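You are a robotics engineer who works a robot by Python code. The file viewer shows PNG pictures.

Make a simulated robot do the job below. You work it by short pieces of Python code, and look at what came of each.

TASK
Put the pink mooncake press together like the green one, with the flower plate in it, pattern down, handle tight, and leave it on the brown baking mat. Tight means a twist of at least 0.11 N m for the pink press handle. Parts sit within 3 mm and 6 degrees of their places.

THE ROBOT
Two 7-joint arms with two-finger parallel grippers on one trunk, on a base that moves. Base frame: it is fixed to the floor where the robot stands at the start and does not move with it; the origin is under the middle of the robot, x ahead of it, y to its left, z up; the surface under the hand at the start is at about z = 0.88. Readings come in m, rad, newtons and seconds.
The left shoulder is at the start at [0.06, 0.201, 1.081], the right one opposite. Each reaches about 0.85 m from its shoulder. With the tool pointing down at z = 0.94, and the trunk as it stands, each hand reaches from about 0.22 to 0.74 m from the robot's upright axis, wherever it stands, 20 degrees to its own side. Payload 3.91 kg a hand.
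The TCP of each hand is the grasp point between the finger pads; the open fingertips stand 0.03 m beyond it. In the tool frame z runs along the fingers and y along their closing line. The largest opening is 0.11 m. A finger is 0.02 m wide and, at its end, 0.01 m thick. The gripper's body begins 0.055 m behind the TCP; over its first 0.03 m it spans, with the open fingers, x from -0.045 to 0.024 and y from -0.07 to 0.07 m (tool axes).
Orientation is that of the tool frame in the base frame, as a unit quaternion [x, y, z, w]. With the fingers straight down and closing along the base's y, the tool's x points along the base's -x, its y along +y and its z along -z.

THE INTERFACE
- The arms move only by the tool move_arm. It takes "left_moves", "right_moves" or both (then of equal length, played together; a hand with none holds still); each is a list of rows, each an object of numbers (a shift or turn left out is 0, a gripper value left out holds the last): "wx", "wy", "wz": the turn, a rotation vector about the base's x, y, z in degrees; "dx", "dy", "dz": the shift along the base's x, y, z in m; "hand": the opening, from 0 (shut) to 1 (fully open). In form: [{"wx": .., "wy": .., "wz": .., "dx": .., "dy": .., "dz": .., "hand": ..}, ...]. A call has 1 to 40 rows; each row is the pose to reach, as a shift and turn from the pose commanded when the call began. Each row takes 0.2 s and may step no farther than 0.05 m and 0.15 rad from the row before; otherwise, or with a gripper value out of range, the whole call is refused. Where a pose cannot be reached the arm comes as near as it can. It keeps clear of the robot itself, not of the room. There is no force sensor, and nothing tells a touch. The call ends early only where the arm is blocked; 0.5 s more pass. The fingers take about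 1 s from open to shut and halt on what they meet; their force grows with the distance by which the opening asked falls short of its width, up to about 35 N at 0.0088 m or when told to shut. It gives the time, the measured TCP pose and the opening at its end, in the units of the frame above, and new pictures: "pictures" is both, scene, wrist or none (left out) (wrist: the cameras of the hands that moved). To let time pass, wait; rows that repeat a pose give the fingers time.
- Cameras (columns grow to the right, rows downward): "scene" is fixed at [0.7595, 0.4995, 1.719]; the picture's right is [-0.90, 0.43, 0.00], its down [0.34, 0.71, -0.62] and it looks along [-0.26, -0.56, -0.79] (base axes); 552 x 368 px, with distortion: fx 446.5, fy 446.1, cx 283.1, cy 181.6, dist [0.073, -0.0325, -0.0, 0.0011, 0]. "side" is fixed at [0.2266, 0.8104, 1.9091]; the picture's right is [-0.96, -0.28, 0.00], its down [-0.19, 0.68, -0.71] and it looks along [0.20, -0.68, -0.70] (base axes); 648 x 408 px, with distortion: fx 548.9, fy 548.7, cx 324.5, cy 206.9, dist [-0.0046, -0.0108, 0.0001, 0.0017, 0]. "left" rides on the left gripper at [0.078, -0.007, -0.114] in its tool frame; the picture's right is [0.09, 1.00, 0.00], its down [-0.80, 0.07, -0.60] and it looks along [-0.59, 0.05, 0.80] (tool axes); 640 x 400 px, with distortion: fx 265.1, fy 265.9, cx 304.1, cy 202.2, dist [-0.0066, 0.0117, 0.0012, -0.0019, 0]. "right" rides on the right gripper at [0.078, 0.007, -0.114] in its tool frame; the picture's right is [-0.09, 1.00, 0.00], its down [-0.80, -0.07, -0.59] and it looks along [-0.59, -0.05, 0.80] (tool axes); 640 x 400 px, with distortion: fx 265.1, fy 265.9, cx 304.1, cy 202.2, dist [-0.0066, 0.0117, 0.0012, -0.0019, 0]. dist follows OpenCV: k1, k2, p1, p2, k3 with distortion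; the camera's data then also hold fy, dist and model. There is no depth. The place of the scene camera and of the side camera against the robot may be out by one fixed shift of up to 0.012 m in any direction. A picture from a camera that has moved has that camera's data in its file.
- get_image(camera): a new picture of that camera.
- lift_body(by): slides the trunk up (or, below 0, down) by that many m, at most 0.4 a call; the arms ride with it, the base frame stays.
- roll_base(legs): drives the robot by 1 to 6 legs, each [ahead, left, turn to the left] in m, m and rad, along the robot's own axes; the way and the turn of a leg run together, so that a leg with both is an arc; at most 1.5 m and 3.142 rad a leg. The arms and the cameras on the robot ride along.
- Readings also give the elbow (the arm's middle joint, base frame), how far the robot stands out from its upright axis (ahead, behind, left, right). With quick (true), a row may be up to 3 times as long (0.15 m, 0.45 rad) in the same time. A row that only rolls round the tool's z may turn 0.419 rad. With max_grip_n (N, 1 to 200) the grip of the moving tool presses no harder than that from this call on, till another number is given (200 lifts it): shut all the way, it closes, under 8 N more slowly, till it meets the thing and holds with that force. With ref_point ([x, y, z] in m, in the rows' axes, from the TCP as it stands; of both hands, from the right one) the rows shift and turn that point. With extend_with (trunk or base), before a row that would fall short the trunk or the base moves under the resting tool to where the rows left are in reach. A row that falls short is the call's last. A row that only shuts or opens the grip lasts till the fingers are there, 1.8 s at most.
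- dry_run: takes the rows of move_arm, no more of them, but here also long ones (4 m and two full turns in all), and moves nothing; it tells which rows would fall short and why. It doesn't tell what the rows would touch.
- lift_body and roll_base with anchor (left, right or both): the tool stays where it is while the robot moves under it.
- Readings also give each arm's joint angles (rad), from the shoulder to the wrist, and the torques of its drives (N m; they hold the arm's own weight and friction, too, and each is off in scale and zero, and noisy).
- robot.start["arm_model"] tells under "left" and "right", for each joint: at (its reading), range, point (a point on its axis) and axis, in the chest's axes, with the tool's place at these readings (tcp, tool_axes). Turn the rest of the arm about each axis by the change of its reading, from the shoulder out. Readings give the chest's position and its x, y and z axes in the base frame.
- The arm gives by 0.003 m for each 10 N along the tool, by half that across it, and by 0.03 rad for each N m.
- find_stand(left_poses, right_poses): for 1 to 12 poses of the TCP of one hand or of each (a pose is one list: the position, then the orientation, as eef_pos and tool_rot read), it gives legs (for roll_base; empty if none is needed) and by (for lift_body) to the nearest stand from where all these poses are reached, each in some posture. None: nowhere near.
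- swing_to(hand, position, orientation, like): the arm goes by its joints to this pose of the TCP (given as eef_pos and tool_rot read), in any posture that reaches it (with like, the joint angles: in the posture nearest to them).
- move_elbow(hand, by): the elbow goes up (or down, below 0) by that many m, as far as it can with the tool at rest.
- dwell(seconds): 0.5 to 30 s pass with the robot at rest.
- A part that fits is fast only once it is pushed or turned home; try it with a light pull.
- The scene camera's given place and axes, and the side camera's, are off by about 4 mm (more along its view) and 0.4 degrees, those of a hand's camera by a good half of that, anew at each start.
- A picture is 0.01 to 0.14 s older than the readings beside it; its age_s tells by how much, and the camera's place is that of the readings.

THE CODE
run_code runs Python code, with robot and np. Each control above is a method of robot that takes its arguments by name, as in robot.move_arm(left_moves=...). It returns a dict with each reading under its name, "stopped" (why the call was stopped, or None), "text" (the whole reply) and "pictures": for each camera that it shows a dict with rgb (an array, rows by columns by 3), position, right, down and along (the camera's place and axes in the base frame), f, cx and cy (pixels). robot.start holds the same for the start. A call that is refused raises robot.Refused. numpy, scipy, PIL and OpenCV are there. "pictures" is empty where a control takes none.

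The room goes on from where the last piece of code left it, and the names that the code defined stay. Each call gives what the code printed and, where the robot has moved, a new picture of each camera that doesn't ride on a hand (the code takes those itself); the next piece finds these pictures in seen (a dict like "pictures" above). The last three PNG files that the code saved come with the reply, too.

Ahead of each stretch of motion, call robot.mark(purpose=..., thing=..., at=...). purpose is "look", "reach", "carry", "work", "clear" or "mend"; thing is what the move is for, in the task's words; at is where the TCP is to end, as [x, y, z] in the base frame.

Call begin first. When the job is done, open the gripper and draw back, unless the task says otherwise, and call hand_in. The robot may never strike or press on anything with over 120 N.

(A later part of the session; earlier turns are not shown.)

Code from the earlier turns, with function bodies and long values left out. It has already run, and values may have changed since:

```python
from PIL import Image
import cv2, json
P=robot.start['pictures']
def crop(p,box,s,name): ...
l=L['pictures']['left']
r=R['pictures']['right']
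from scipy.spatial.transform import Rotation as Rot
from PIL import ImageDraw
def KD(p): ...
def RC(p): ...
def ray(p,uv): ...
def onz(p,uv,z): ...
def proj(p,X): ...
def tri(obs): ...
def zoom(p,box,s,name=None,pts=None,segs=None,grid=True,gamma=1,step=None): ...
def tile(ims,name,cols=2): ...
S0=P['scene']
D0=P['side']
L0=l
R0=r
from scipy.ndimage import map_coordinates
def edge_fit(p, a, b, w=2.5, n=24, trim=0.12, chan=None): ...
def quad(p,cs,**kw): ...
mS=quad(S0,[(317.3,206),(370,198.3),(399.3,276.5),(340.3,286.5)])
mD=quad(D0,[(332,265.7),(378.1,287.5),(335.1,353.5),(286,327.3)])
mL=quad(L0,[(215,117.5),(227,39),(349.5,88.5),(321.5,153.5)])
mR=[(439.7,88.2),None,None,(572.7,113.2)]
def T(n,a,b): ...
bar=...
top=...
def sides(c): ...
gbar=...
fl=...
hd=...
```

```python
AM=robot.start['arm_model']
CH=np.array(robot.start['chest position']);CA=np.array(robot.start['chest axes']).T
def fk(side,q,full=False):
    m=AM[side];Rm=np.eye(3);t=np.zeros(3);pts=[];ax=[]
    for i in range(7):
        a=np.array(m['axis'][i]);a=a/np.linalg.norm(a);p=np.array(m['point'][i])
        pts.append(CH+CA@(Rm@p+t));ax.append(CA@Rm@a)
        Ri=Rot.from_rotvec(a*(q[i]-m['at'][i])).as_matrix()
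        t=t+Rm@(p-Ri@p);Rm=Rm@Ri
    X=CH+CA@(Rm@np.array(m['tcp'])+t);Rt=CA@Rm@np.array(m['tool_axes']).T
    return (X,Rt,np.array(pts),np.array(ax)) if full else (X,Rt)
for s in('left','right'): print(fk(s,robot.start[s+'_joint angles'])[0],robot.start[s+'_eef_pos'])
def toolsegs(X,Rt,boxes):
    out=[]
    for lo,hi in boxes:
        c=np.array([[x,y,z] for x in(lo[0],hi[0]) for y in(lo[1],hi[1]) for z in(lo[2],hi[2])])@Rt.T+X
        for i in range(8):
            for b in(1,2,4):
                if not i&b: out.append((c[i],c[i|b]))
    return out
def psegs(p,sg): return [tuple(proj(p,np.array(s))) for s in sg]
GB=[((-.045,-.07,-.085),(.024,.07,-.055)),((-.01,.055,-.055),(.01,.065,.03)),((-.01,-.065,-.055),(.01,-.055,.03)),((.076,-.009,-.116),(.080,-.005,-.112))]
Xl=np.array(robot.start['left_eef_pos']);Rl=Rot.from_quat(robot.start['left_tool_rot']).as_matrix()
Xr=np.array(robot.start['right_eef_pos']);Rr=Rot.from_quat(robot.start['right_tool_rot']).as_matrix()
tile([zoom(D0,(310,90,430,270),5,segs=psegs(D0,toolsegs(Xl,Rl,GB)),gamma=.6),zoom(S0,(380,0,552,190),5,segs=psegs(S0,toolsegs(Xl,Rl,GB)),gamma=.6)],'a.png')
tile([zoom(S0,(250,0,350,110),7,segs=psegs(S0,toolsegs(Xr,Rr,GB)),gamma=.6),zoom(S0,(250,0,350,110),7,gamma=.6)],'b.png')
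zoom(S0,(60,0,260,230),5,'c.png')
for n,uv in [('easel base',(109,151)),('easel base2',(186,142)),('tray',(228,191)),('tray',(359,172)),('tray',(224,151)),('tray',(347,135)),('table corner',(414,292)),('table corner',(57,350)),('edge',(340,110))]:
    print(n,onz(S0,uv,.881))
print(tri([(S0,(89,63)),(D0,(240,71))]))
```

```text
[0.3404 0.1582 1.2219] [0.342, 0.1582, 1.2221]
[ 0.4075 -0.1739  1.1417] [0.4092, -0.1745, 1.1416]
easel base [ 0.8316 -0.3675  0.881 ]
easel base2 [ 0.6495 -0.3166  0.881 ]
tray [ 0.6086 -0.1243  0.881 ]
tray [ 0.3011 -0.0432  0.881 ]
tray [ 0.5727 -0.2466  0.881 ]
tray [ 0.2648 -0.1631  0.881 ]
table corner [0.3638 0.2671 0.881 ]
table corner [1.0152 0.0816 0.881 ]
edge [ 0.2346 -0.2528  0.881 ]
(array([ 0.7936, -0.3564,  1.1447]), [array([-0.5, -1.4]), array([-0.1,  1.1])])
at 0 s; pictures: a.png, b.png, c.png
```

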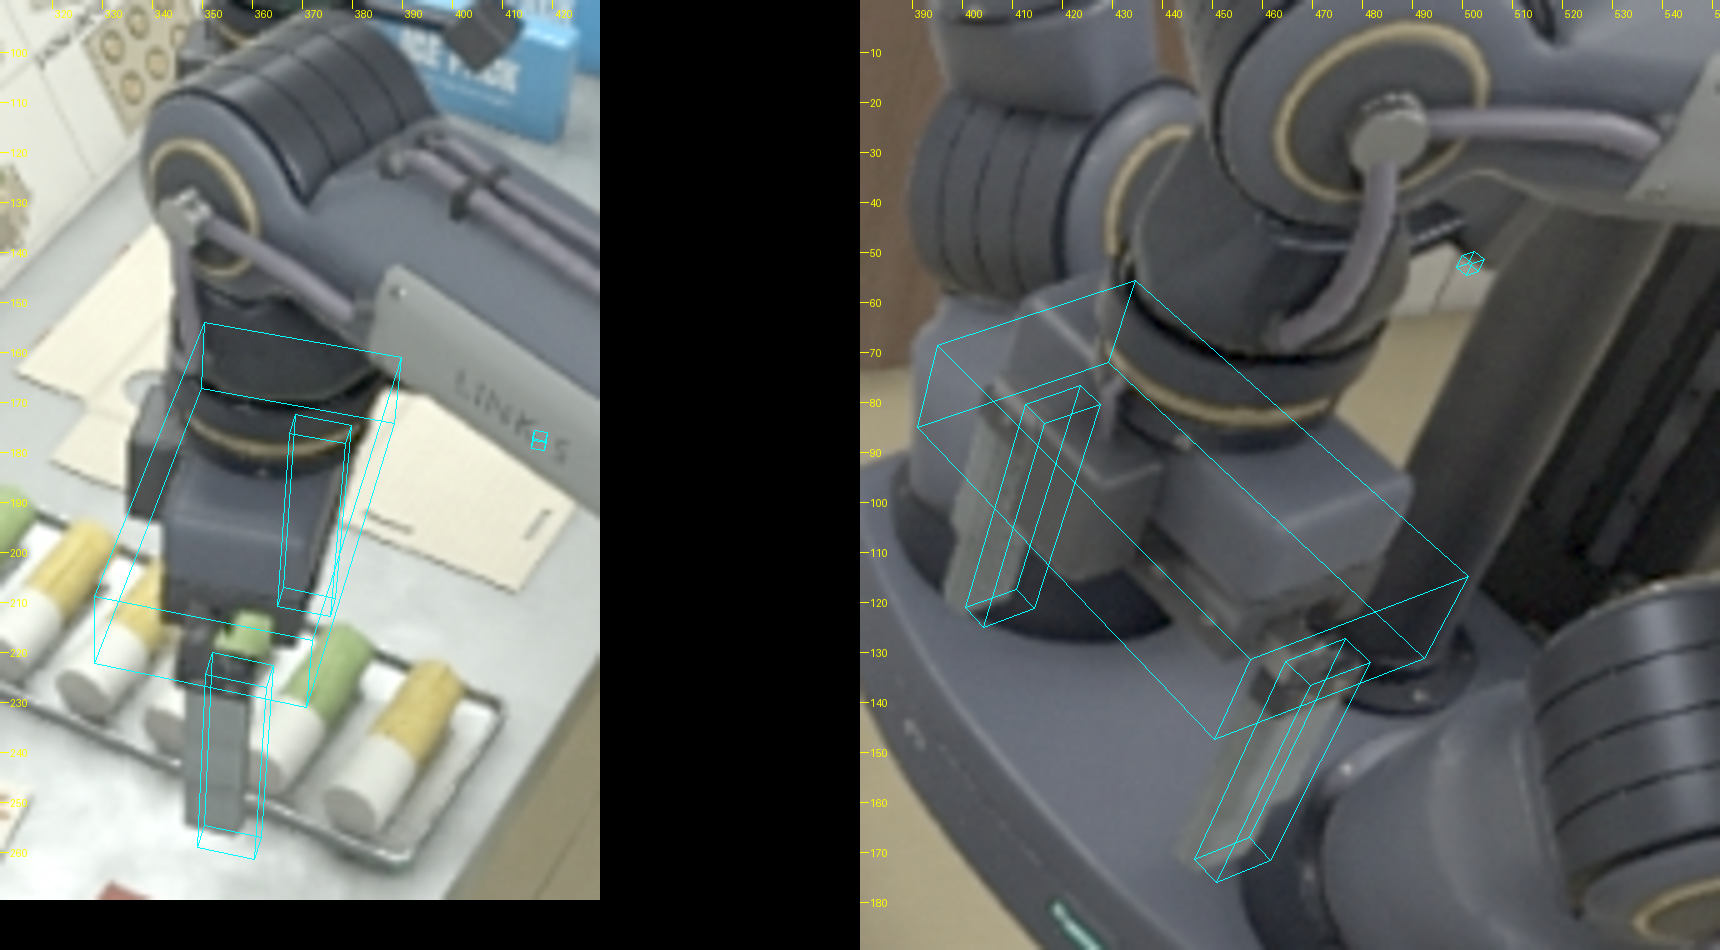

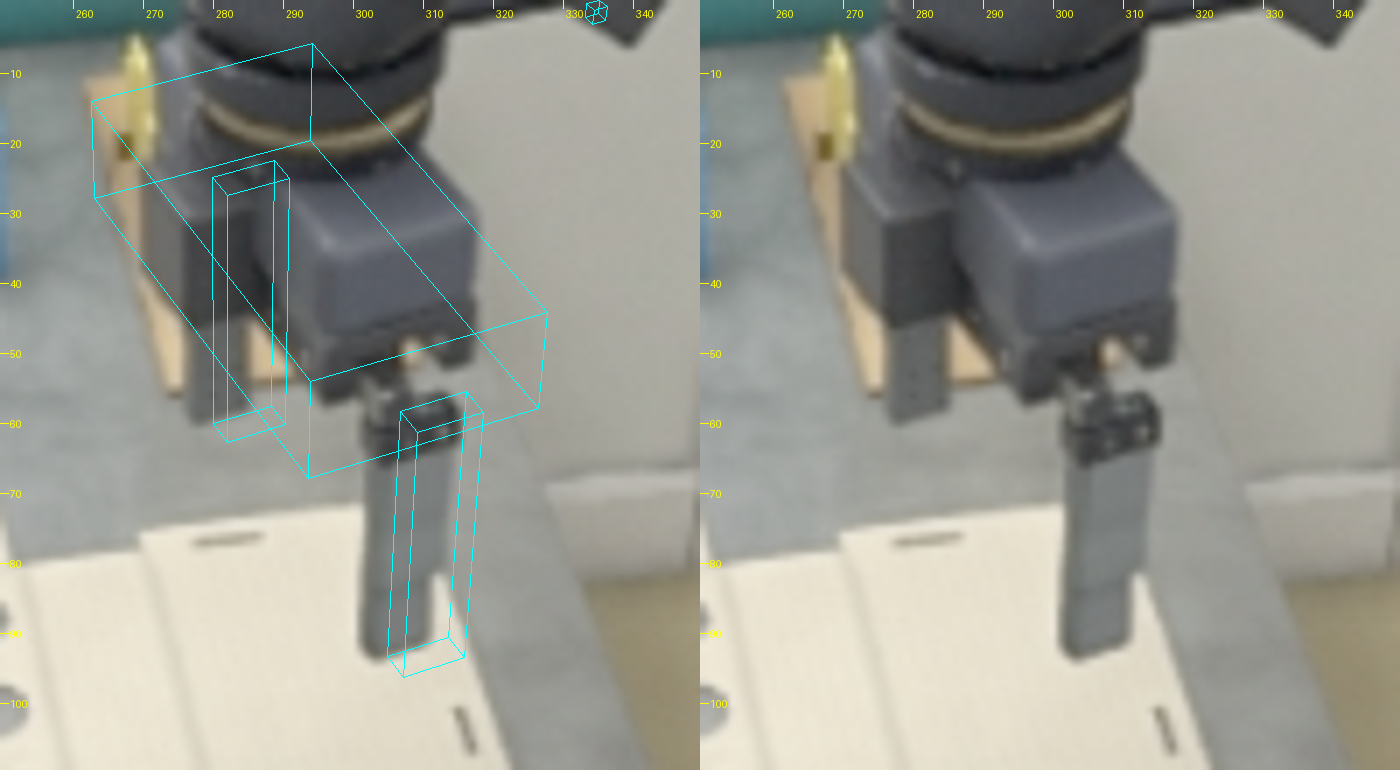

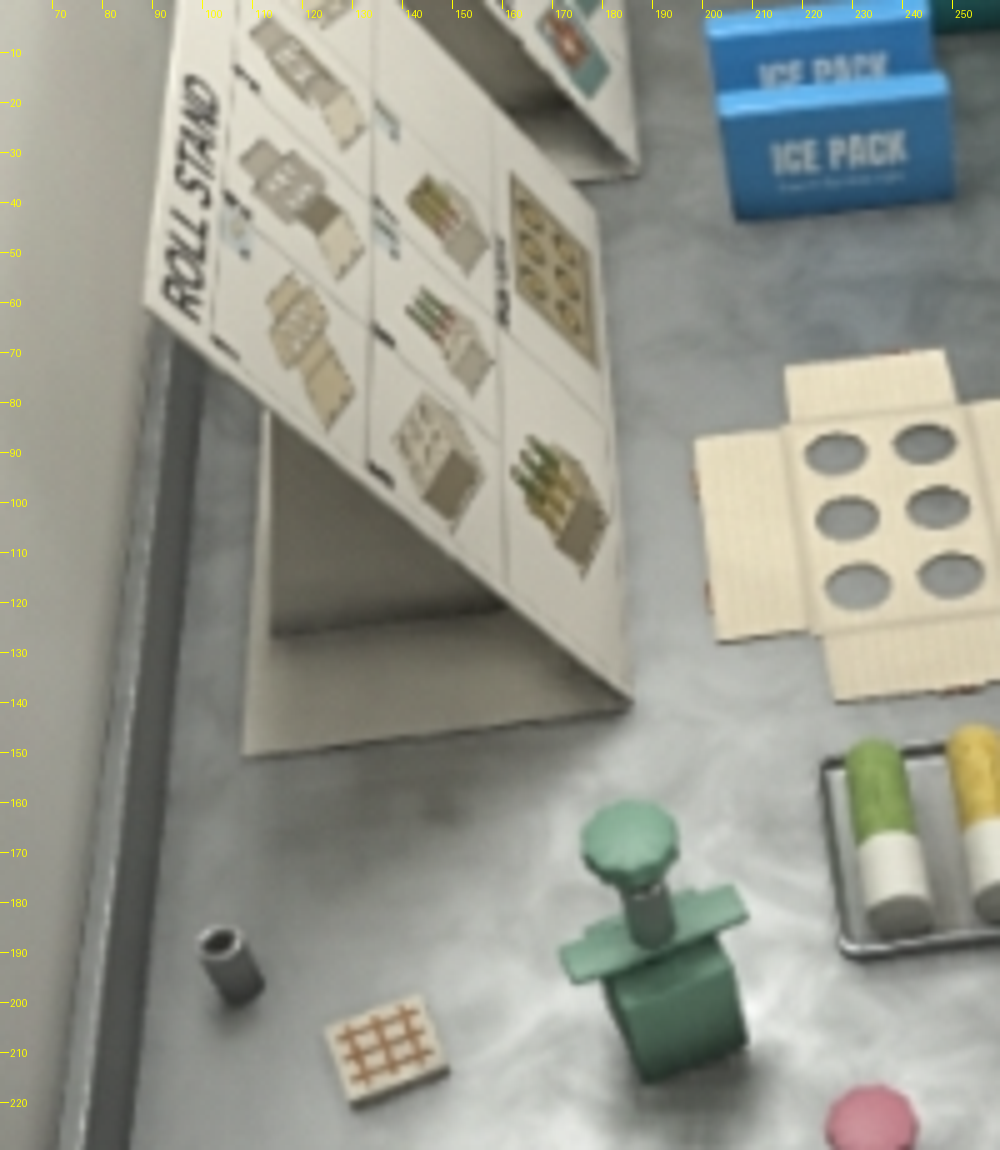

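```python
from scipy.optimize import least_squares
from scipy.spatial.transform import Slerp
RD=np.diag([-1.,1,-1])
def Rz(a): return Rot.from_euler('z',a,degrees=True).as_matrix()
def Ry(a): return Rot.from_euler('y',a,degrees=True).as_matrix()
def Rx(a): return Rot.from_euler('x',a,degrees=True).as_matrix()
def ori(psi,tau=0,rho=0): return Rz(psi)@Ry(-tau)@RD@Rz(rho)
def rv(M): return Rot.from_matrix(M).as_rotvec()
def ik(side,X,Rt,q0,w=.02):
    rg=np.array(AM[side]['range']);q0=np.clip(q0,rg[:,0]+.011,rg[:,1]-.011)
    def f(q):
        x,r=fk(side,q);u=(q-rg.mean(1))/(rg[:,1]-rg[:,0])*2
        return np.r_[(x-X)*10,rv(r@Rt.T)*2,w*(q-q0),.01*u**5]
    s=least_squares(f,q0,bounds=(rg[:,0]+.01,rg[:,1]-.01),max_nfev=60)
    x,r=fk(side,s.x);return s.x,np.linalg.norm(x-X),np.linalg.norm(rv(r@Rt.T))
def track(side,poses,q,n=8,show=True):
    X0,Ra=fk(side,q)
    for name,X,Rt in poses:
        X=np.array(X,float);d=rv(Rt@Ra.T);me=0
        for k in range(1,n+1):
            q,e,a=ik(side,X0+(X-X0)*k/n,Rot.from_rotvec(d*k/n).as_matrix()@Ra,q);me=max(me,e)
        X0,Ra=X,Rt;pts=fk(side,q,True)[2]
        if show: print(f'{side:5s} {name:10s} q',np.round(q,2),'err %.4f %.3f'%(me,a),'elb',np.round(pts[3],2),'wr',np.round(pts[5],2))
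    return q
ql=np.array(robot.start['left_joint angles']);qr=np.array(robot.start['right_joint angles'])
def joinposes(C,Rright,ang=56.5,k=1,Lg=.05):
    a=np.array([np.sin(np.radians(ang)),0,np.cos(np.radians(ang))]);u=Rright@a;y=Rright[:,1]
    Xr=C-u*Lg-Rright[:,2]*.022
    z=-u;x=k*y;Rleft=np.c_[x,np.cross(z,x),z]
    return Xr,C+u*.03,Rleft,u
for psi,tau in[(66,40),(90,40),(90,60),(80,65),(100,65)]:
    Rj=ori(psi,tau,180);C=np.array([.50,.09,1.04])
    for k in(1,-1):
        xr,xl,Rlj,u=joinposes(C,Rj,k=k)
        if Rlj[0,0]<0: break
    print(psi,tau,u)
    q1=track('left',[('plate',(.511,-.012,.908),ori(-5.5)),('join',xl,Rlj)],ql)
    q2=track('right',[('plunger',(.602,.091,.905),ori(66,40,180)),('join',xr,Rj),('mid',(.45,.08,1.03),ori(-30,0,0)),('mat',(.41,.09,.95),ori(30,56.5,0))],qr)
```

```text
66 40 [0.4041 0.9077 0.1132]
left  plate      q [-0.41  1.    0.04  1.38 -0.43  0.96  0.63] err 0.0000 0.000 elb [0.32 0.16 1.29] wr [ 0.51 -0.01  1.11]
left  join       q [ 0.56  1.11  0.77  1.15  0.33  1.6  -0.33] err 0.0000 0.000 elb [0.32 0.4  1.17] wr [0.59 0.3  1.07]
right plunger    q [-0.29  1.1   0.03  1.29  0.43  0.43  1.88] err 0.0000 0.000 elb [ 0.35 -0.17  1.25] wr [ 0.55 -0.03  1.06]
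right join       q [-0.43  0.51 -0.04  1.82  0.42  0.48  1.99] err 0.0000 0.000 elb [ 0.21 -0.24  1.38] wr [ 0.42 -0.09  1.21]
right mid        q [-0.7   0.83 -0.03  1.36 -0.27  1.19  1.33] err 0.0000 0.000 elb [ 0.25 -0.13  1.35] wr [0.45 0.08 1.23]
right mat        q [-1.67  1.39 -1.09  2.22 -0.4  -0.71  1.23] err 0.0000 0.000 elb [0.03 0.09 1.25] wr [0.26 0.   1.06]
90 40 [0.     0.9936 0.1132]
left  plate      q [-0.41  1.    0.04  1.38 -0.43  0.96  0.63] err 0.0000 0.000 elb [0.32 0.16 1.29] wr [ 0.51 -0.01  1.11]
left  join       q [ 0.84  0.99  0.93  1.58  0.41  1.06 -0.37] err 0.0000 0.000 elb [0.25 0.46 1.18] wr [0.5  0.32 1.07]
right plunger    q [-0.29  1.1   0.03  1.29  0.43  0.43  1.88] err 0.0000 0.000 elb [ 0.35 -0.17  1.25] wr [ 0.55 -0.03  1.06]
right join       q [-0.21  0.66  0.12  1.53  0.34  0.87  1.67] err 0.0000 0.000 elb [ 0.26 -0.25  1.35] wr [ 0.5  -0.11  1.21]
right mid        q [-0.65  0.83  0.05  1.36 -0.32  1.2   1.37] err 0.0000 0.000 elb [ 0.26 -0.14  1.35] wr [0.45 0.08 1.24]
right mat        q [-0.65  0.85  0.11  2.22 -2.6   0.82  2.59] err 0.0000 0.000 elb [ 0.26 -0.13  1.34] wr [0.26 0.   1.06]
90 60 [0.     0.8949 0.4462]
left  plate      q [-0.41  1.    0.04  1.38 -0.43  0.96  0.63] err 0.0000 0.000 elb [0.32 0.16 1.29] wr [ 0.51 -0.01  1.11]
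left  join       q [ 0.64  0.73  0.73  1.59  0.35  1.04 -0.23] err 0.0000 0.000 elb [0.24 0.41 1.27] wr [0.5  0.3  1.14]
right plunger    q [-0.29  1.1   0.03  1.29  0.43  0.43  1.88] err 0.0000 0.000 elb [ 0.35 -0.17  1.25] wr [ 0.55 -0.03  1.06]
right join       q [0.2  0.79 0.5  1.63 0.52 0.74 1.34] err 0.0000 0.000 elb [ 0.29 -0.33  1.29] wr [ 0.5  -0.15  1.13]
right mid        q [-0.58  0.83  0.16  1.36 -0.41  1.22  1.42] err 0.0000 0.000 elb [ 0.27 -0.15  1.34] wr [0.45 0.08 1.23]
right mat        q [-0.59  0.86  0.17  2.22 -2.59  0.85  2.54] err 0.0000 0.000 elb [ 0.27 -0.14  1.34] wr [0.26 0.   1.06]
80 65 [0.1481 0.8397 0.5225]
left  plate      q [-0.41  1.    0.04  1.38 -0.43  0.96  0.63] err 0.0000 0.000 elb [0.32 0.16 1.29] wr [ 0.51 -0.01  1.11]
left  join       q [ 0.5   0.76  0.63  1.43  0.26  1.23 -0.23] err 0.0000 0.000 elb [0.26 0.39 1.27] wr [0.53 0.29 1.16]
right plunger    q [-0.29  1.1   0.03  1.29  0.43  0.43  1.88] err 0.0000 0.000 elb [ 0.35 -0.17  1.25] wr [ 0.55 -0.03  1.06]
right join       q [0.4  0.83 0.73 1.81 0.57 0.44 1.29] err 0.0000 0.000 elb [ 0.29 -0.37  1.26] wr [ 0.46 -0.15  1.11]
right mid        q [-0.55  0.84  0.22  1.36 -0.45  1.23  1.45] err 0.0000 0.000 elb [ 0.27 -0.16  1.34] wr [0.45 0.08 1.23]
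right mat        q [-0.55  0.86  0.21  2.22 -2.57  0.86  2.5 ] err 0.0000 0.000 elb [ 0.28 -0.15  1.33] wr [0.26 0.   1.06]
100 65 [-0.1481  0.8397  0.5225]
left  plate      q [-0.41  1.    0.04  1.38 -0.43  0.96  0.63] err 0.0000 0.000 elb [0.32 0.16 1.29] wr [ 0.51 -0.01  1.11]
left  join       q [ 0.65  0.61  0.72  1.73  0.38  0.83 -0.15] err 0.0000 0.000 elb [0.21 0.41 1.3 ] wr [0.47 0.29 1.16]
right plunger    q [-0.29  1.1   0.03  1.29  0.43  0.43  1.88] err 0.0000 0.000 elb [ 0.35 -0.17  1.25] wr [ 0.55 -0.03  1.06]
right join       q [0.2  0.92 0.51 1.45 0.48 0.97 1.27] err 0.0000 0.000 elb [ 0.32 -0.32  1.25] wr [ 0.54 -0.15  1.11]
right mid        q [-0.58  0.83  0.17  1.36 -0.41  1.22  1.43] err 0.0000 0.000 elb [ 0.27 -0.15  1.34] wr [0.45 0.08 1.24]
right mat        q [-0.58  0.86  0.18  2.22 -2.58  0.85  2.53] err 0.0000 0.000 elb [ 0.27 -0.14  1.34] wr [0.26 0.   1.06]
at 0 s; pictures: none, as the robot has not moved
```

```python
cmd={'left':[Xl.copy(),Rl.copy(),1.0],'right':[Xr.copy(),Rr.copy(),1.0]}
last=robot.start; LOG=[]; PICS={}
def meas(side,r=None):
    r=r or last
    return np.array(r[side+'_eef_pos']),Rot.from_quat(r[side+'_tool_rot']).as_matrix()
def dense(start,wps,blend=.3):
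    pts=[(np.array(start[0],float),start[1],start[2])]
    for w in wps:
        pts.append((np.array(w[0],float) if w[0] is not None else pts[-1][0],w[1] if w[1] is not None else pts[-1][1],w[2] if len(w)>2 and w[2] is not None else pts[-1][2]))
    def lerp(a,b,t): return (a[0]+(b[0]-a[0])*t,Rot.from_rotvec(rv(b[1]@a[1].T)*t).as_matrix()@a[1],a[2]+(b[2]-a[2])*t)
    out=[pts[0]];cur=pts[0]
    for i in range(1,len(pts)):
        if i<len(pts)-1 and blend>0:
            a=lerp(pts[i],pts[i-1],blend);b=lerp(pts[i],pts[i+1],blend)
            out+=[lerp(cur,a,t) for t in np.linspace(0,1,21)[1:]]
            out+=[lerp(lerp(a,pts[i],t),lerp(pts[i],b,t),t) for t in np.linspace(0,1,21)[1:]];cur=b
        else:
            out+=[lerp(cur,pts[i],t) for t in np.linspace(0,1,21)[1:]];cur=pts[i]
    return out,lerp
def plan(side,wps,v=.04,w=.13,n=None,blend=.3,start=None):
    d,lerp=dense(start or cmd[side],wps,blend)
    c=np.r_[0,np.cumsum([max(np.linalg.norm(b[0]-a[0])/v,np.linalg.norm(rv(b[1]@a[1].T))/w,abs(b[2]-a[2])/.3,1e-9) for a,b in zip(d,d[1:])])]
    N=max(n or 0,int(np.ceil(c[-1]))+(2 if c[-1]>2 else 0),1)
    sp=np.minimum(1,np.minimum(np.arange(1,N+1)/2.,np.arange(N,0,-1)/3.));s=np.cumsum(sp)/sp.sum()*c[-1]
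    out=[]
    for x in s:
        i=min(max(np.searchsorted(c,x)-1,0),len(d)-2);out.append(lerp(d[i],d[i+1],min(1,(x-c[i])/(c[i+1]-c[i]))))
    return out
def rows(side,poses,base=None):
    X0,Ra=(base or cmd[side])[:2];o=[]
    for X,Rt,h in poses:
        w=np.degrees(rv(Rt@Ra.T));d=X-X0
        o.append(dict(dx=float(d[0]),dy=float(d[1]),dz=float(d[2]),wx=float(w[0]),wy=float(w[1]),wz=float(w[2]),hand=float(np.clip(h,0,1))))
    return o
def pad(a,n): return a+[a[-1]]*(n-len(a))
def show(r=None):
    r=r or last
    print('t',r['time_s'],'stopped',r['stopped'])
    for s in('left','right'):
        X,Rt=meas(s,r)
        print(f'{s:5s}',X,'err mm',np.round((X-cmd[s][0])*1e3,1),'deg',np.round(np.degrees(rv(Rt@cmd[s][1].T)),2),'w',r[s+'_width'],'\n      q',r[s+'_joint angles'],'tq',r[s+'_joint torques'],'elb',r[s+'_elbow'])
    print('chest',r['chest position'],r['robot x, y, heading'])
def dry(left=None,right=None):
    n=max(len(left or []),len(right or []));kw={}
    if left: kw['left_moves']=rows('left',pad(left,n))
    if right: kw['right_moves']=rows('right',pad(right,n))
    r=robot.dry_run(**kw);print('dry',n,r['text']);return r
def go(left=None,right=None,quiet=False,**kw):
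    global last
    n=max(len(left or []),len(right or []))
    if left: left=pad(left,n);kw['left_moves']=rows('left',left)
    if right: right=pad(right,n);kw['right_moves']=rows('right',right)
    r=robot.move_arm(**kw);last=r
    if left: cmd['left']=list(left[-1])
    if right: cmd['right']=list(right[-1])
    LOG.append(({s:list(cmd[s]) for s in cmd},{k:v for k,v in r.items() if k!='pictures'}))
    if r['stopped']: print('STOPPED',r['text'])
    if not quiet: show(r)
    return r
def snap(tag,cams=('left','right','scene','side')):
    o={}
    for c in cams:
        p=robot.get_image(camera=c)['pictures'][c]
        if c in('left','right'): p['X'],p['R']=meas(c)
        p['cam']=c;p['rd']={k:v for k,v in last.items() if k not in('pictures','arm_model')};o[c]=p;PICS[tag+c]=p
    return [o[c] for c in cams]
for p,c in((L0,'left'),(R0,'right')): p['X'],p['R']=meas(c);p['cam']=c;PICS['0'+c]=p
S0['cam']='scene';D0['cam']='side';PICS['0scene']=S0;PICS['0side']=D0
pl=plan('left',[((.511,-.012,.985),ori(-5.5),.64)])
dry(left=pl)
robot.mark(purpose='reach',thing='flower plate',at=[.511,-.012,.908])
go(left=pl)
L1,R1,S1,D1=snap('1')
zoom(L1,(0,0,640,400),2,'a.png')
```

```text
dry 11 every row is in reach
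t 3.9 stopped None
left  [ 0.511  -0.0119  0.9836] err mm [ 0.   0.1 -1.4] deg [ 0.11 -0.12 -0.12] w 0.0703 
      q [-0.445, 0.874, 0.07, 1.344, -0.403, 1.129, 0.609] tq [-3.75, -19.03, 1.65, -3.72, -0.06, -0.04, 0.09] elb [0.2934, 0.1698, 1.3225]
right [ 0.4089 -0.175   1.1414] err mm [-0.3 -0.5 -0.2] deg [0.   0.11 0.  ] w 0.1101 
      q [-0.171, 0.206, 0.18, 1.663, -0.368, 1.414, 0.435] tq [-3.63, -5.72, 1.22, -8.4, 0.05, -0.01, -0.01] elb [0.127, -0.3025, 1.3983]
chest [0.0027, 0.0003, 1.0799] [-0.0013, 0.0034, -0.0]
at 4 s; pictures: scene, side, a.png
```

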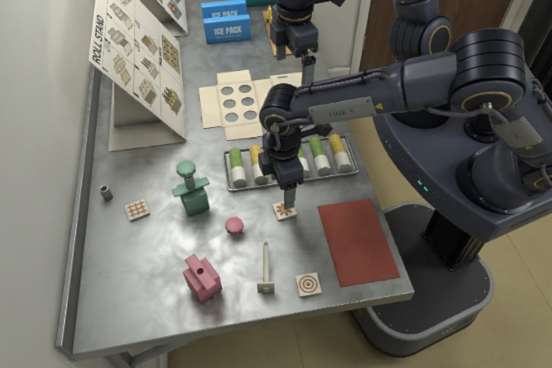

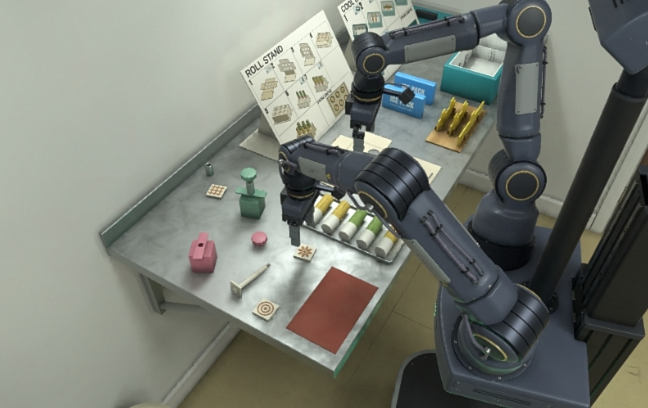

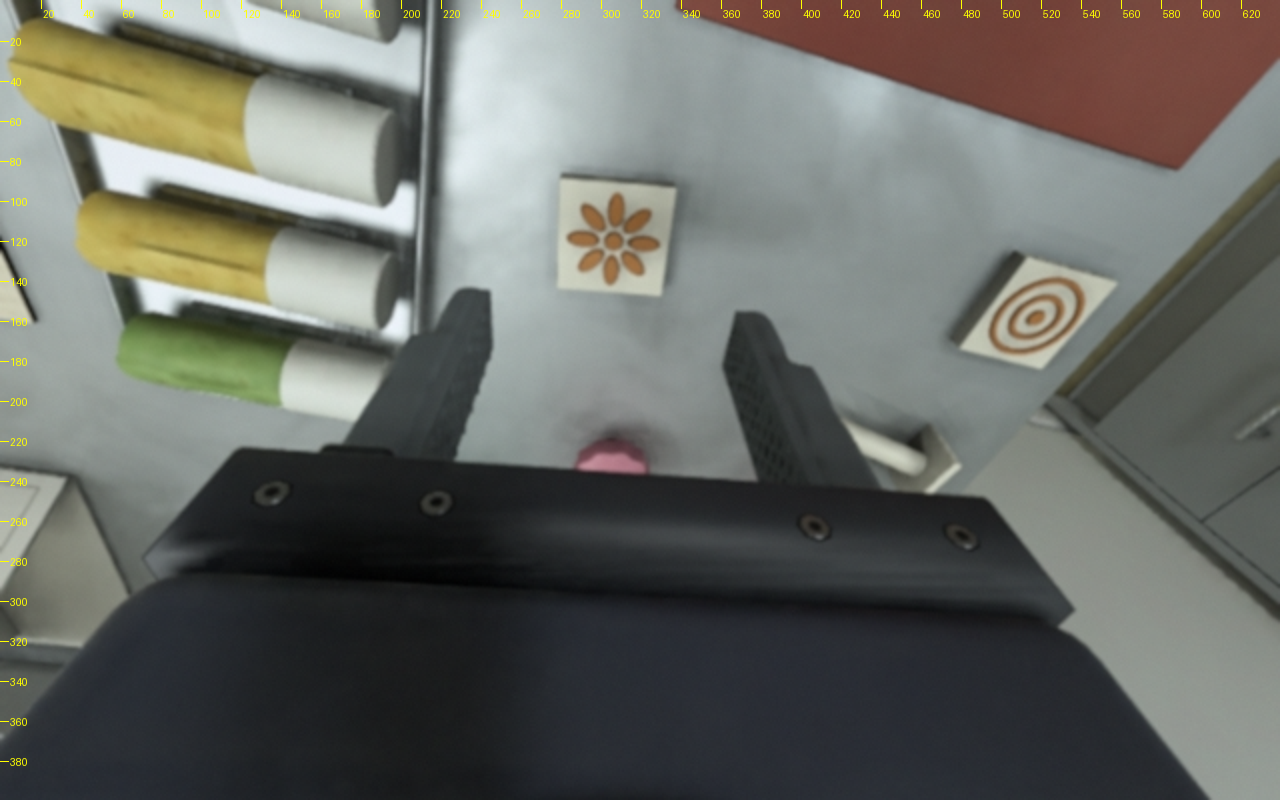

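```python
tile([zoom(L1,(268,78,348,158),8),zoom(L1,(215,135,265,185),12),zoom(L1,(350,145,400,195),12),zoom(L1,(470,115,565,195),7)],'a.png')
tile([zoom(R0,(170,150,230,200),11),zoom(R0,(380,135,440,185),11),zoom(L0,(170,130,230,180),11),zoom(L0,(380,148,440,198),11)],'b.png')
def fingerboxes(w): return [((-.01,w/2,-.055),(.01,w/2+.01,.03)),((-.01,-w/2-.01,-.055),(.01,-w/2,.03))]
X,Rt=meas('left')
tile([zoom(L1,(150,110,470,270),4,segs=psegs(L1,toolsegs(X,Rt,fingerboxes(.0703)))),zoom(R0,(130,110,470,270),4,segs=psegs(R0,toolsegs(Xr,Rr,fingerboxes(.11))))],'c.png',1)
for k in PICS:
    p=PICS[k]
    if 'X' in p: print(k,p['R'].T@(p['position']-p['X']),(RC(p)@p['R']).round(4).tolist())
```

```text
0left [ 0.078  -0.0073 -0.1148] [[0.0878, 0.9961, 0.0013], [-0.8005, 0.0713, -0.5951], [-0.5929, 0.0512, 0.8037]]
0right [ 0.0753  0.0065 -0.1137] [[-0.0881, 0.9961, 0.0007], [-0.8024, -0.0706, -0.5925], [-0.5902, -0.0528, 0.8056]]
1left [ 0.0769 -0.008  -0.1154] [[0.0902, 0.996, -0.0004], [-0.8012, 0.0724, -0.594], [-0.5916, 0.0538, 0.8043]]
1right [ 0.0756  0.0069 -0.1143] [[-0.0888, 0.9961, -0.0004], [-0.8019, -0.0718, -0.5932], [-0.5908, -0.0523, 0.8051]]
at 4 s; pictures: a.png, b.png, c.png
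```

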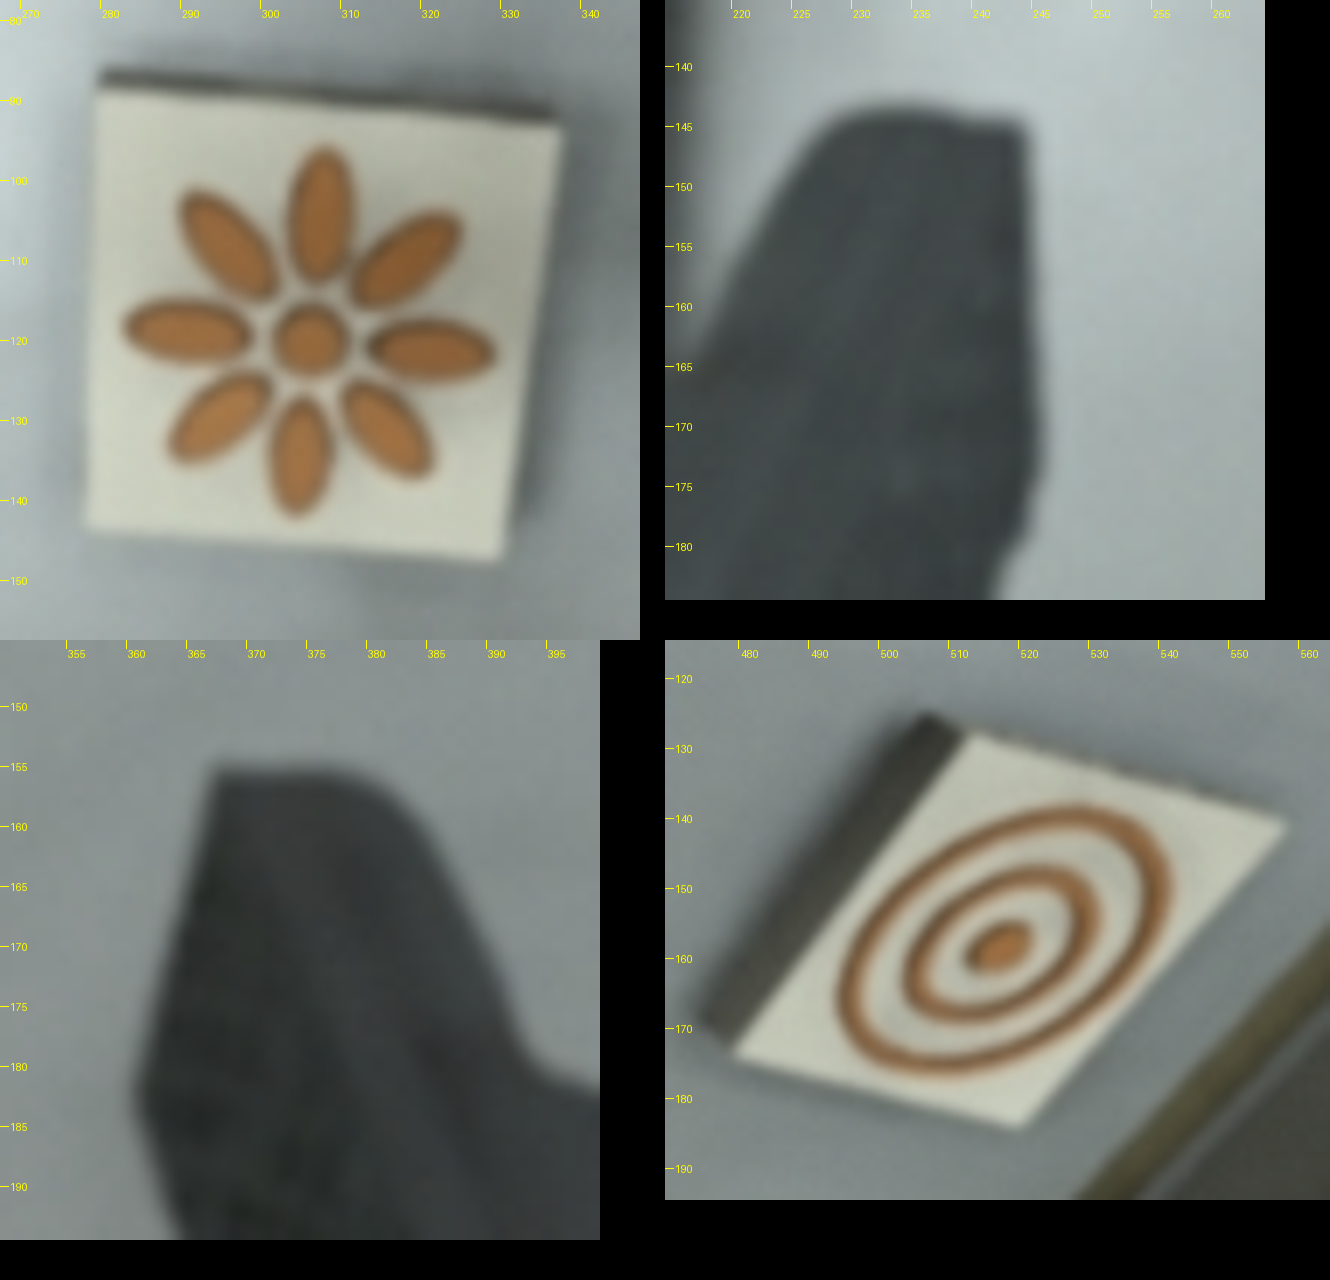

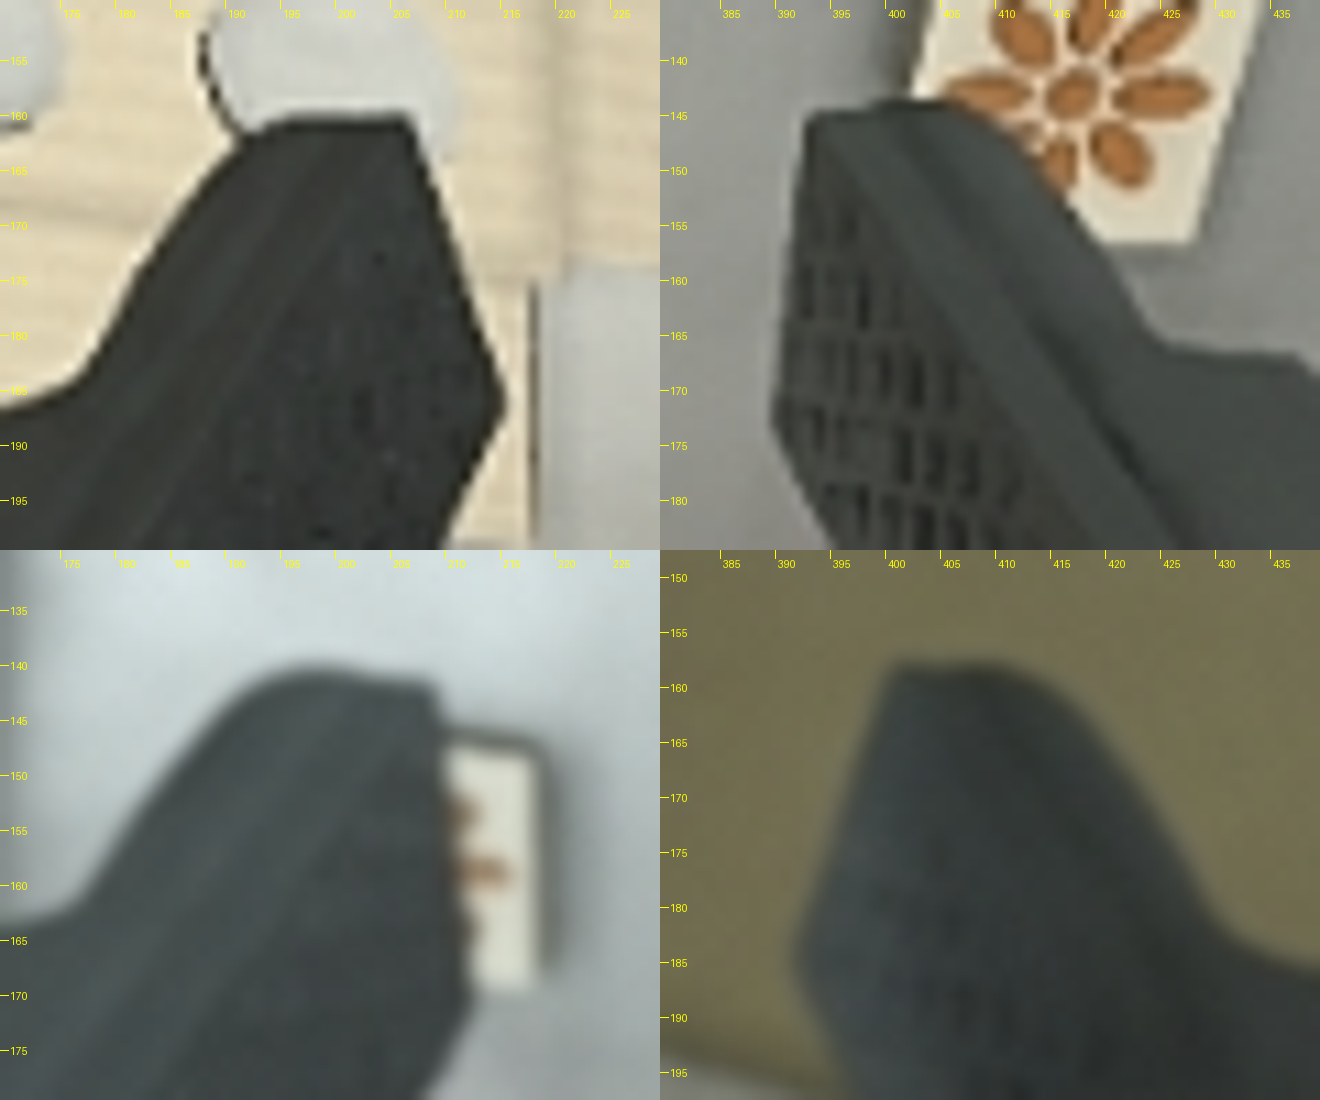

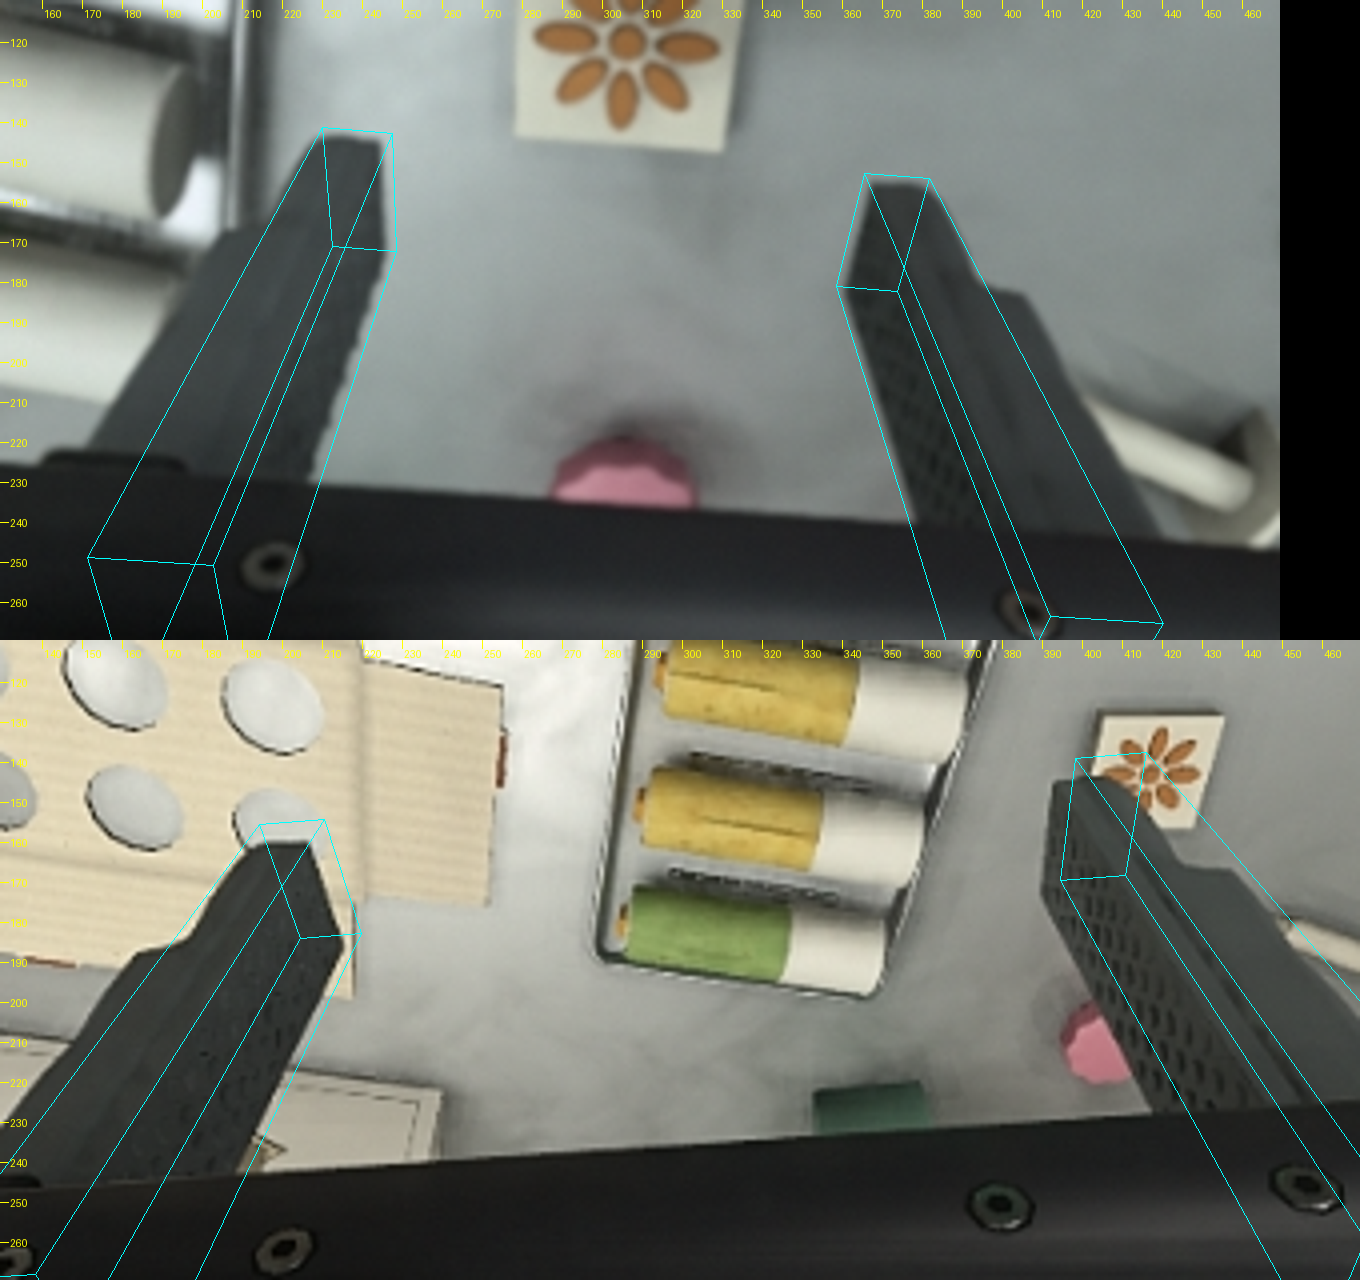

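```python
def blob(p,uv,r=3,dark=True,it=4):
    g=p['rgb'].astype(float).mean(2);u,v=uv
    for _ in range(it):
        ys,xs=np.mgrid[int(v)-r-2:int(v)+r+3,int(u)-r-2:int(u)+r+3];m=np.clip(r+.5-np.hypot(xs-u,ys-v),0,1)
        w=g[ys,xs];w=(w[m>0].max()-w) if dark else (w-w[m>0].min());w=m*w**3;u,v=(w*xs).sum()/w.sum(),(w*ys).sum()/w.sum()
    return np.array([u,v])
scL=[blob(L1,x) for x in[(135.5,246.2),(217.7,250.7),(407,262.8),(480.5,267.7)]]
scR=[blob(R0,x) for x in[(130,267),(200.3,262.2),(379.3,251),(456,246.2)]]
fL1=quad(L1,[(278,143.5),(330.5,147.8),(337.8,93.3),(279.6,88.8)],w=1.8)
tL1=quad(L1,[(479,174),(520.3,184.7),(558.7,140.7),(513,127.7)],w=1.8)
tL0=quad(L0,[(288.3,186.5),(309,193),(317,175.3),(295.3,168)],w=1.8)
tR0=quad(R0,[(512.8,165.2),(538.3,168.8),(558.8,143.3),(531.7,138.5)],w=1.3)
fS=quad(S0,[(271.6,203.7),(277.8,219.5),(296.7,213.3),(289.8,198.2)],w=1.2)
print(scL,scR,fL1,tL1,tL0,tR0,fS,sep='\n')
OBS=[]
def add(k,n,uv,s=.4): OBS.append((k,n,np.array(uv,float),s))
for i in range(4):
    add('0scene',f'm{i}',mS[i],.25);add('0side',f'm{i}',mD[i],.25);add('0left',f'm{i}',mL[i],.3)
    add('1left',f'f{i}',fL1[i],.3);add('1left',f't{i}',tL1[i],.4);add('0left',f't{i}',tL0[i],.4);add('0right',f't{i}',tR0[i],.4);add('0scene',f'f{i}',fS[i],.5)
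    add('1left',f'#s{i}',scL[i],.5);add('0right',f'#s{i}',scR[i],.5)
def corner(p,a,c,b,**kw):
    K,D=KD(p);x=np.cross(edge_fit(p,a,c,**kw),edge_fit(p,c,b,**kw));x=x/x[2]
    return cv2.projectPoints(x[None],np.zeros(3),np.zeros(3),K,D)[0].reshape(2)
add('0right','m0',corner(R0,(478,2),(439.7,88.2),(572.7,113.2)),.3);add('0right','m3',corner(R0,(439.7,88.2),(572.7,113.2),(636,36)),.3)
add('1left','m3',corner(L1,(400,18.5),(589,84.5),(637,31),w=3.5),.4)
print(OBS[-3:])
add('0scene','fc',(283.6,208.6),.3);add('0side','fc',(304.2,251.2),.3);add('1left','fc',(306.4,120),.3);add('0right','fc',(417,143.1),.3)
add('0scene','tc',(307.8,283.5),.3);add('0side','tc',(265,308.1),.3);add('1left','tc',(517.2,158.4),.3);add('0right','tc',(535.4,154.5),.3);add('0left','tc',(302.4,180.8),.3)
add('0right','f1',(428,156.7),.4);add('0right','f2',(435.7,128.4),.4);add('0right','f3',(405.6,128.5),.4)
for k,uvs in[('1left',[(244.6,144.4),(246.3,172),(367,155),(360.4,181.7)]),('0left',[(208.2,141.3),(211.8,170),(400.2,157.6),(391.3,184.5)]),('0right',[(206,159.9),(214.7,186.5),(392.8,144.8),(389.5,172.7)])]:
    for i,uv in enumerate(uvs): add(k,f'#p{i}',uv,.4 if i%2==0 else .8)
add('0scene','knob',(233.8,224.2),.5);add('0side','knob',(258.7,236.8),.5);add('0left','knob',(210.5,211.7),.7)
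add('0scene','hole',(199.7,270.6),.3);add('0side','hole',(200.1,244.4),.3)
add('0scene','spring',(103.2,187.9),.4);add('0side','spring',(207.7,164.3),.4)
for k in('0left','0right'): PICS[k]['rd']=robot.start
MOUNT={}
def upd_mount():
    for c in('left','right'):
        ps=[p for p in PICS.values() if p['cam']==c]
        seen_={tuple(p['X']):p for p in ps};ps=list(seen_.values())
        MOUNT[c]=(np.mean([p['R'].T@(p['position']-p['X']) for p in ps],0),Rot.from_matrix([RC(p)@p['R'] for p in ps]).mean().as_matrix())
def toolpose(p):
    t,M=MOUNT[p['cam']];Rt=Rot.from_matrix(RC(p)).as_matrix().T@M
    return p['position']-Rt@t,Rt
CORR={c:np.zeros(6) for c in('scene','side','left','right')}
def cor(p,C=None,ex=None):
    c=(C or CORR)[p['cam']]
    if ex is not None: c=c+ex
    M=RC(p);q=dict(p);q['position']=p['position']+M.T@c[:3]
    M=Rot.from_rotvec(c[3:]).as_matrix()@M;q['right'],q['down'],q['along']=M;return q
PTS={}
def bundle(verbose=True):
    global CORR,PTS,TP
    upd_mount()
    names=sorted({o[1] for o in OBS if o[1][0]!='#'});keys=sorted({o[0] for o in OBS});hk=[k for k in keys if PICS[k]['cam'] in('left','right')]
    x0=[np.concatenate([CORR[c] for c in CORR]),[.009,.0005,.03,.024,.022,.042,-.06]]
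    for n in names: x0.append(PTS[n] if n in PTS else tri([(cor(PICS[o[0]]),o[2]) for o in OBS if o[1]==n])[0] if sum(o[1]==n for o in OBS)>1 else onz(*[(cor(PICS[o[0]]),o[2]) for o in OBS if o[1]==n][0],.88))
    x0.append(np.zeros(6*len(hk)));x0=np.concatenate(x0);tps={k:toolpose(PICS[k]) for k in hk}
    byk={k:[o for o in OBS if o[0]==k] for k in keys}
    def unpack(x):
        C={c:x[6*i:6*i+6] for i,c in enumerate(CORR)};tp=x[24:31];W={n:x[31+3*i:34+3*i] for i,n in enumerate(names)}
        E={k:x[31+3*len(names)+6*i:][:6] for i,k in enumerate(hk)};return C,tp,W,E
    def res(x,det=False):
        C,tp,W,E=unpack(x);r=[];dd=[]
        for k in keys:
            p=PICS[k];pc=cor(p,C,E.get(k));p0=cor(p,C);Xs=[]
            for o in byk[k]:
                n=o[1]
                if n[0]=='#':
                    i=int(n[2]);X,Rt=tps[k]
                    if n[1]=='p': v=[tp[0]*(1-2*(i%2)),(p['rd'][p['cam']+'_width']/2+tp[1])*(-1 if i<2 else 1),tp[2]]
                    else: v=[tp[3],[-tp[5],-tp[4],tp[4],tp[5]][i],tp[6]]
                    Y=X+Rt@np.array(v);Xs.append(pc['position']+RC(pc).T@RC(p0)@(Y-p0['position']))
                else: Xs.append(W[n])
            e=proj(pc,Xs)-np.array([o[2] for o in byk[k]]);r.append((e/np.array([o[3] for o in byk[k]])[:,None]).ravel());dd+=[(k,o[1],ee) for o,ee in zip(byk[k],e)]
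        if det: return dd
        for c in C: r.append(C[c]/(np.array([.008]*3+[.007]*3) if c in('scene','side') else np.array([.002]*3+[.004]*3)))
        for k in E: r.append(E[k]/np.array([.0003]*3+[.001]*3))
        r.append([(tp[2]-.03)/.0005,(tp[0]-.0095)/.001,tp[1]/.001])
        for grp in(['m0','m1','m2','m3'],['f0','f1','f2','f3','t0','t1','t2','t3'],['fc','tc']):
            z=np.array([W[g][2] for g in grp]);r.append((z-z.mean())/.0002)
        r.append([(W['fc'][2]-W['f0'][2])/.0005])
        return np.concatenate(r)
    s=least_squares(res,x0,x_scale=.001,loss='soft_l1',f_scale=2,max_nfev=30)
    C,TP,W,E=unpack(s.x);CORR=C;PTS=W
    if verbose:
        sd=np.sqrt(np.diag(np.linalg.inv(s.jac.T@s.jac)))
        for i,c in enumerate(C): print(c,(C[c][:3]*1e3).round(1),np.degrees(C[c][3:]).round(2),'sd',(sd[6*i:6*i+3]*1e3).round(1))
        print('tool pts',TP)
        for i,n in enumerate(names): print(n,W[n],(sd[31+3*i:34+3*i]*1e3).round(1))
        print('cost',s.cost,len(s.fun),[(k,n,e.round(1).tolist()) for k,n,e in res(s.x,True) if np.abs(e).max()>.7])
bundle()
sides([PTS[f'f{i}'] for i in range(4)]);sides([PTS[f't{i}'] for i in range(4)])
```

```text
[array([135.4111, 245.4617]), array([217.8015, 250.4996]), array([407.1385, 262.6494]), array([480.6118, 267.2816])]
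[array([129.875 , 266.2185]), array([200.5029, 261.5931]), array([379.5115, 250.521 ]), array([456.1782, 245.5928])]
[[278.0834 143.5892]
 [330.0227 147.5154]
 [337.9412  93.2385]
 [279.6786  88.5295]]
[[478.616  173.8921]
 [520.3789 184.2187]
 [559.0448 140.7457]
 [513.1425 128.0365]]
[[288.4886 186.554 ]
 [309.226  192.612 ]
 [317.0925 175.08  ]
 [295.4811 167.9976]]
[[512.818  164.9271]
 [538.1013 168.7604]
 [558.9978 143.0842]
 [531.7568 138.8746]]
[[271.5136 204.0678]
 [278.2389 219.2922]
 [296.629  213.6979]
 [289.3811 198.5289]]
[('0right', 'm0', array([438.8076,  88.4868]), 0.3), ('0right', 'm3', array([572.3467, 113.6836]), 0.3), ('1left', 'm3', array([587.8815,  86.0014]), 0.4)]
scene [6.7 2.9 4.6] [ 0.14 -0.08 -0.08] sd [4.  4.  2.5]
side [ 2.3  6.1 -0.8] [ 0.14 -0.07 -0.03] sd [4.9 5.1 3.3]
left [-0.1 -0.9  5.3] [ 0.04 -0.11  0.14] sd [0.2 0.4 1.1]
right [ 1.9 -2.5 -0.8] [ 0.03 -0.27 -0.04] sd [0.2 0.5 1.1]
tool pts [ 0.0092  0.0002  0.0297  0.023   0.0249  0.0453 -0.0631]
f0 [ 0.5286 -0.0346  0.8864] [0.8 0.5 1.3]
f1 [0.5324 0.0092 0.8864] [0.8 0.4 1.3]
f2 [0.4885 0.0127 0.8864] [0.7 0.4 1.3]
f3 [ 0.4851 -0.0307  0.8864] [0.7 0.4 1.3]
fc [ 0.5088 -0.0109  0.8866] [0.8 0.4 1.3]
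hole [0.7296 0.0872 0.949 ] [1.3 1.8 2.8]
knob [ 0.6271 -0.0121  0.9001] [1.3 1.4 2.3]
m0 [0.4352 0.0091 0.8786] [0.8 0.5 1.3]
m1 [0.314  0.0415 0.8788] [0.8 0.6 1.4]
m2 [0.3654 0.2355 0.8787] [0.8 0.7 1.4]
m3 [0.4866 0.2034 0.8788] [0.8 0.7 1.3]
spring [ 0.8562 -0.2189  0.9117] [2.1 4.5 4.8]
t0 [0.5588 0.1456 0.8864] [0.9 0.7 1.3]
t1 [0.5698 0.1886 0.8864] [1.  0.8 1.3]
t2 [0.5272 0.1997 0.8864] [0.9 0.8 1.3]
t3 [0.5161 0.1568 0.8864] [0.8 0.7 1.3]
tc [0.543  0.1726 0.8868] [0.9 0.7 1.3]
cost 19.741350432744024 208 [('0left', '#p1', [0.8, -0.0])]
[0.0439 0.044  0.0435 0.0437] [ 85.0524 175.3934 -94.5931  -5.1202] [ 0.5087 -0.0108  0.8864]
[0.0444 0.0441 0.0444 0.0442] [  75.5747  165.3199 -104.5401  -14.6297] [0.543  0.1727 0.8864]
at 4 s; pictures: none, as the robot has not moved
```

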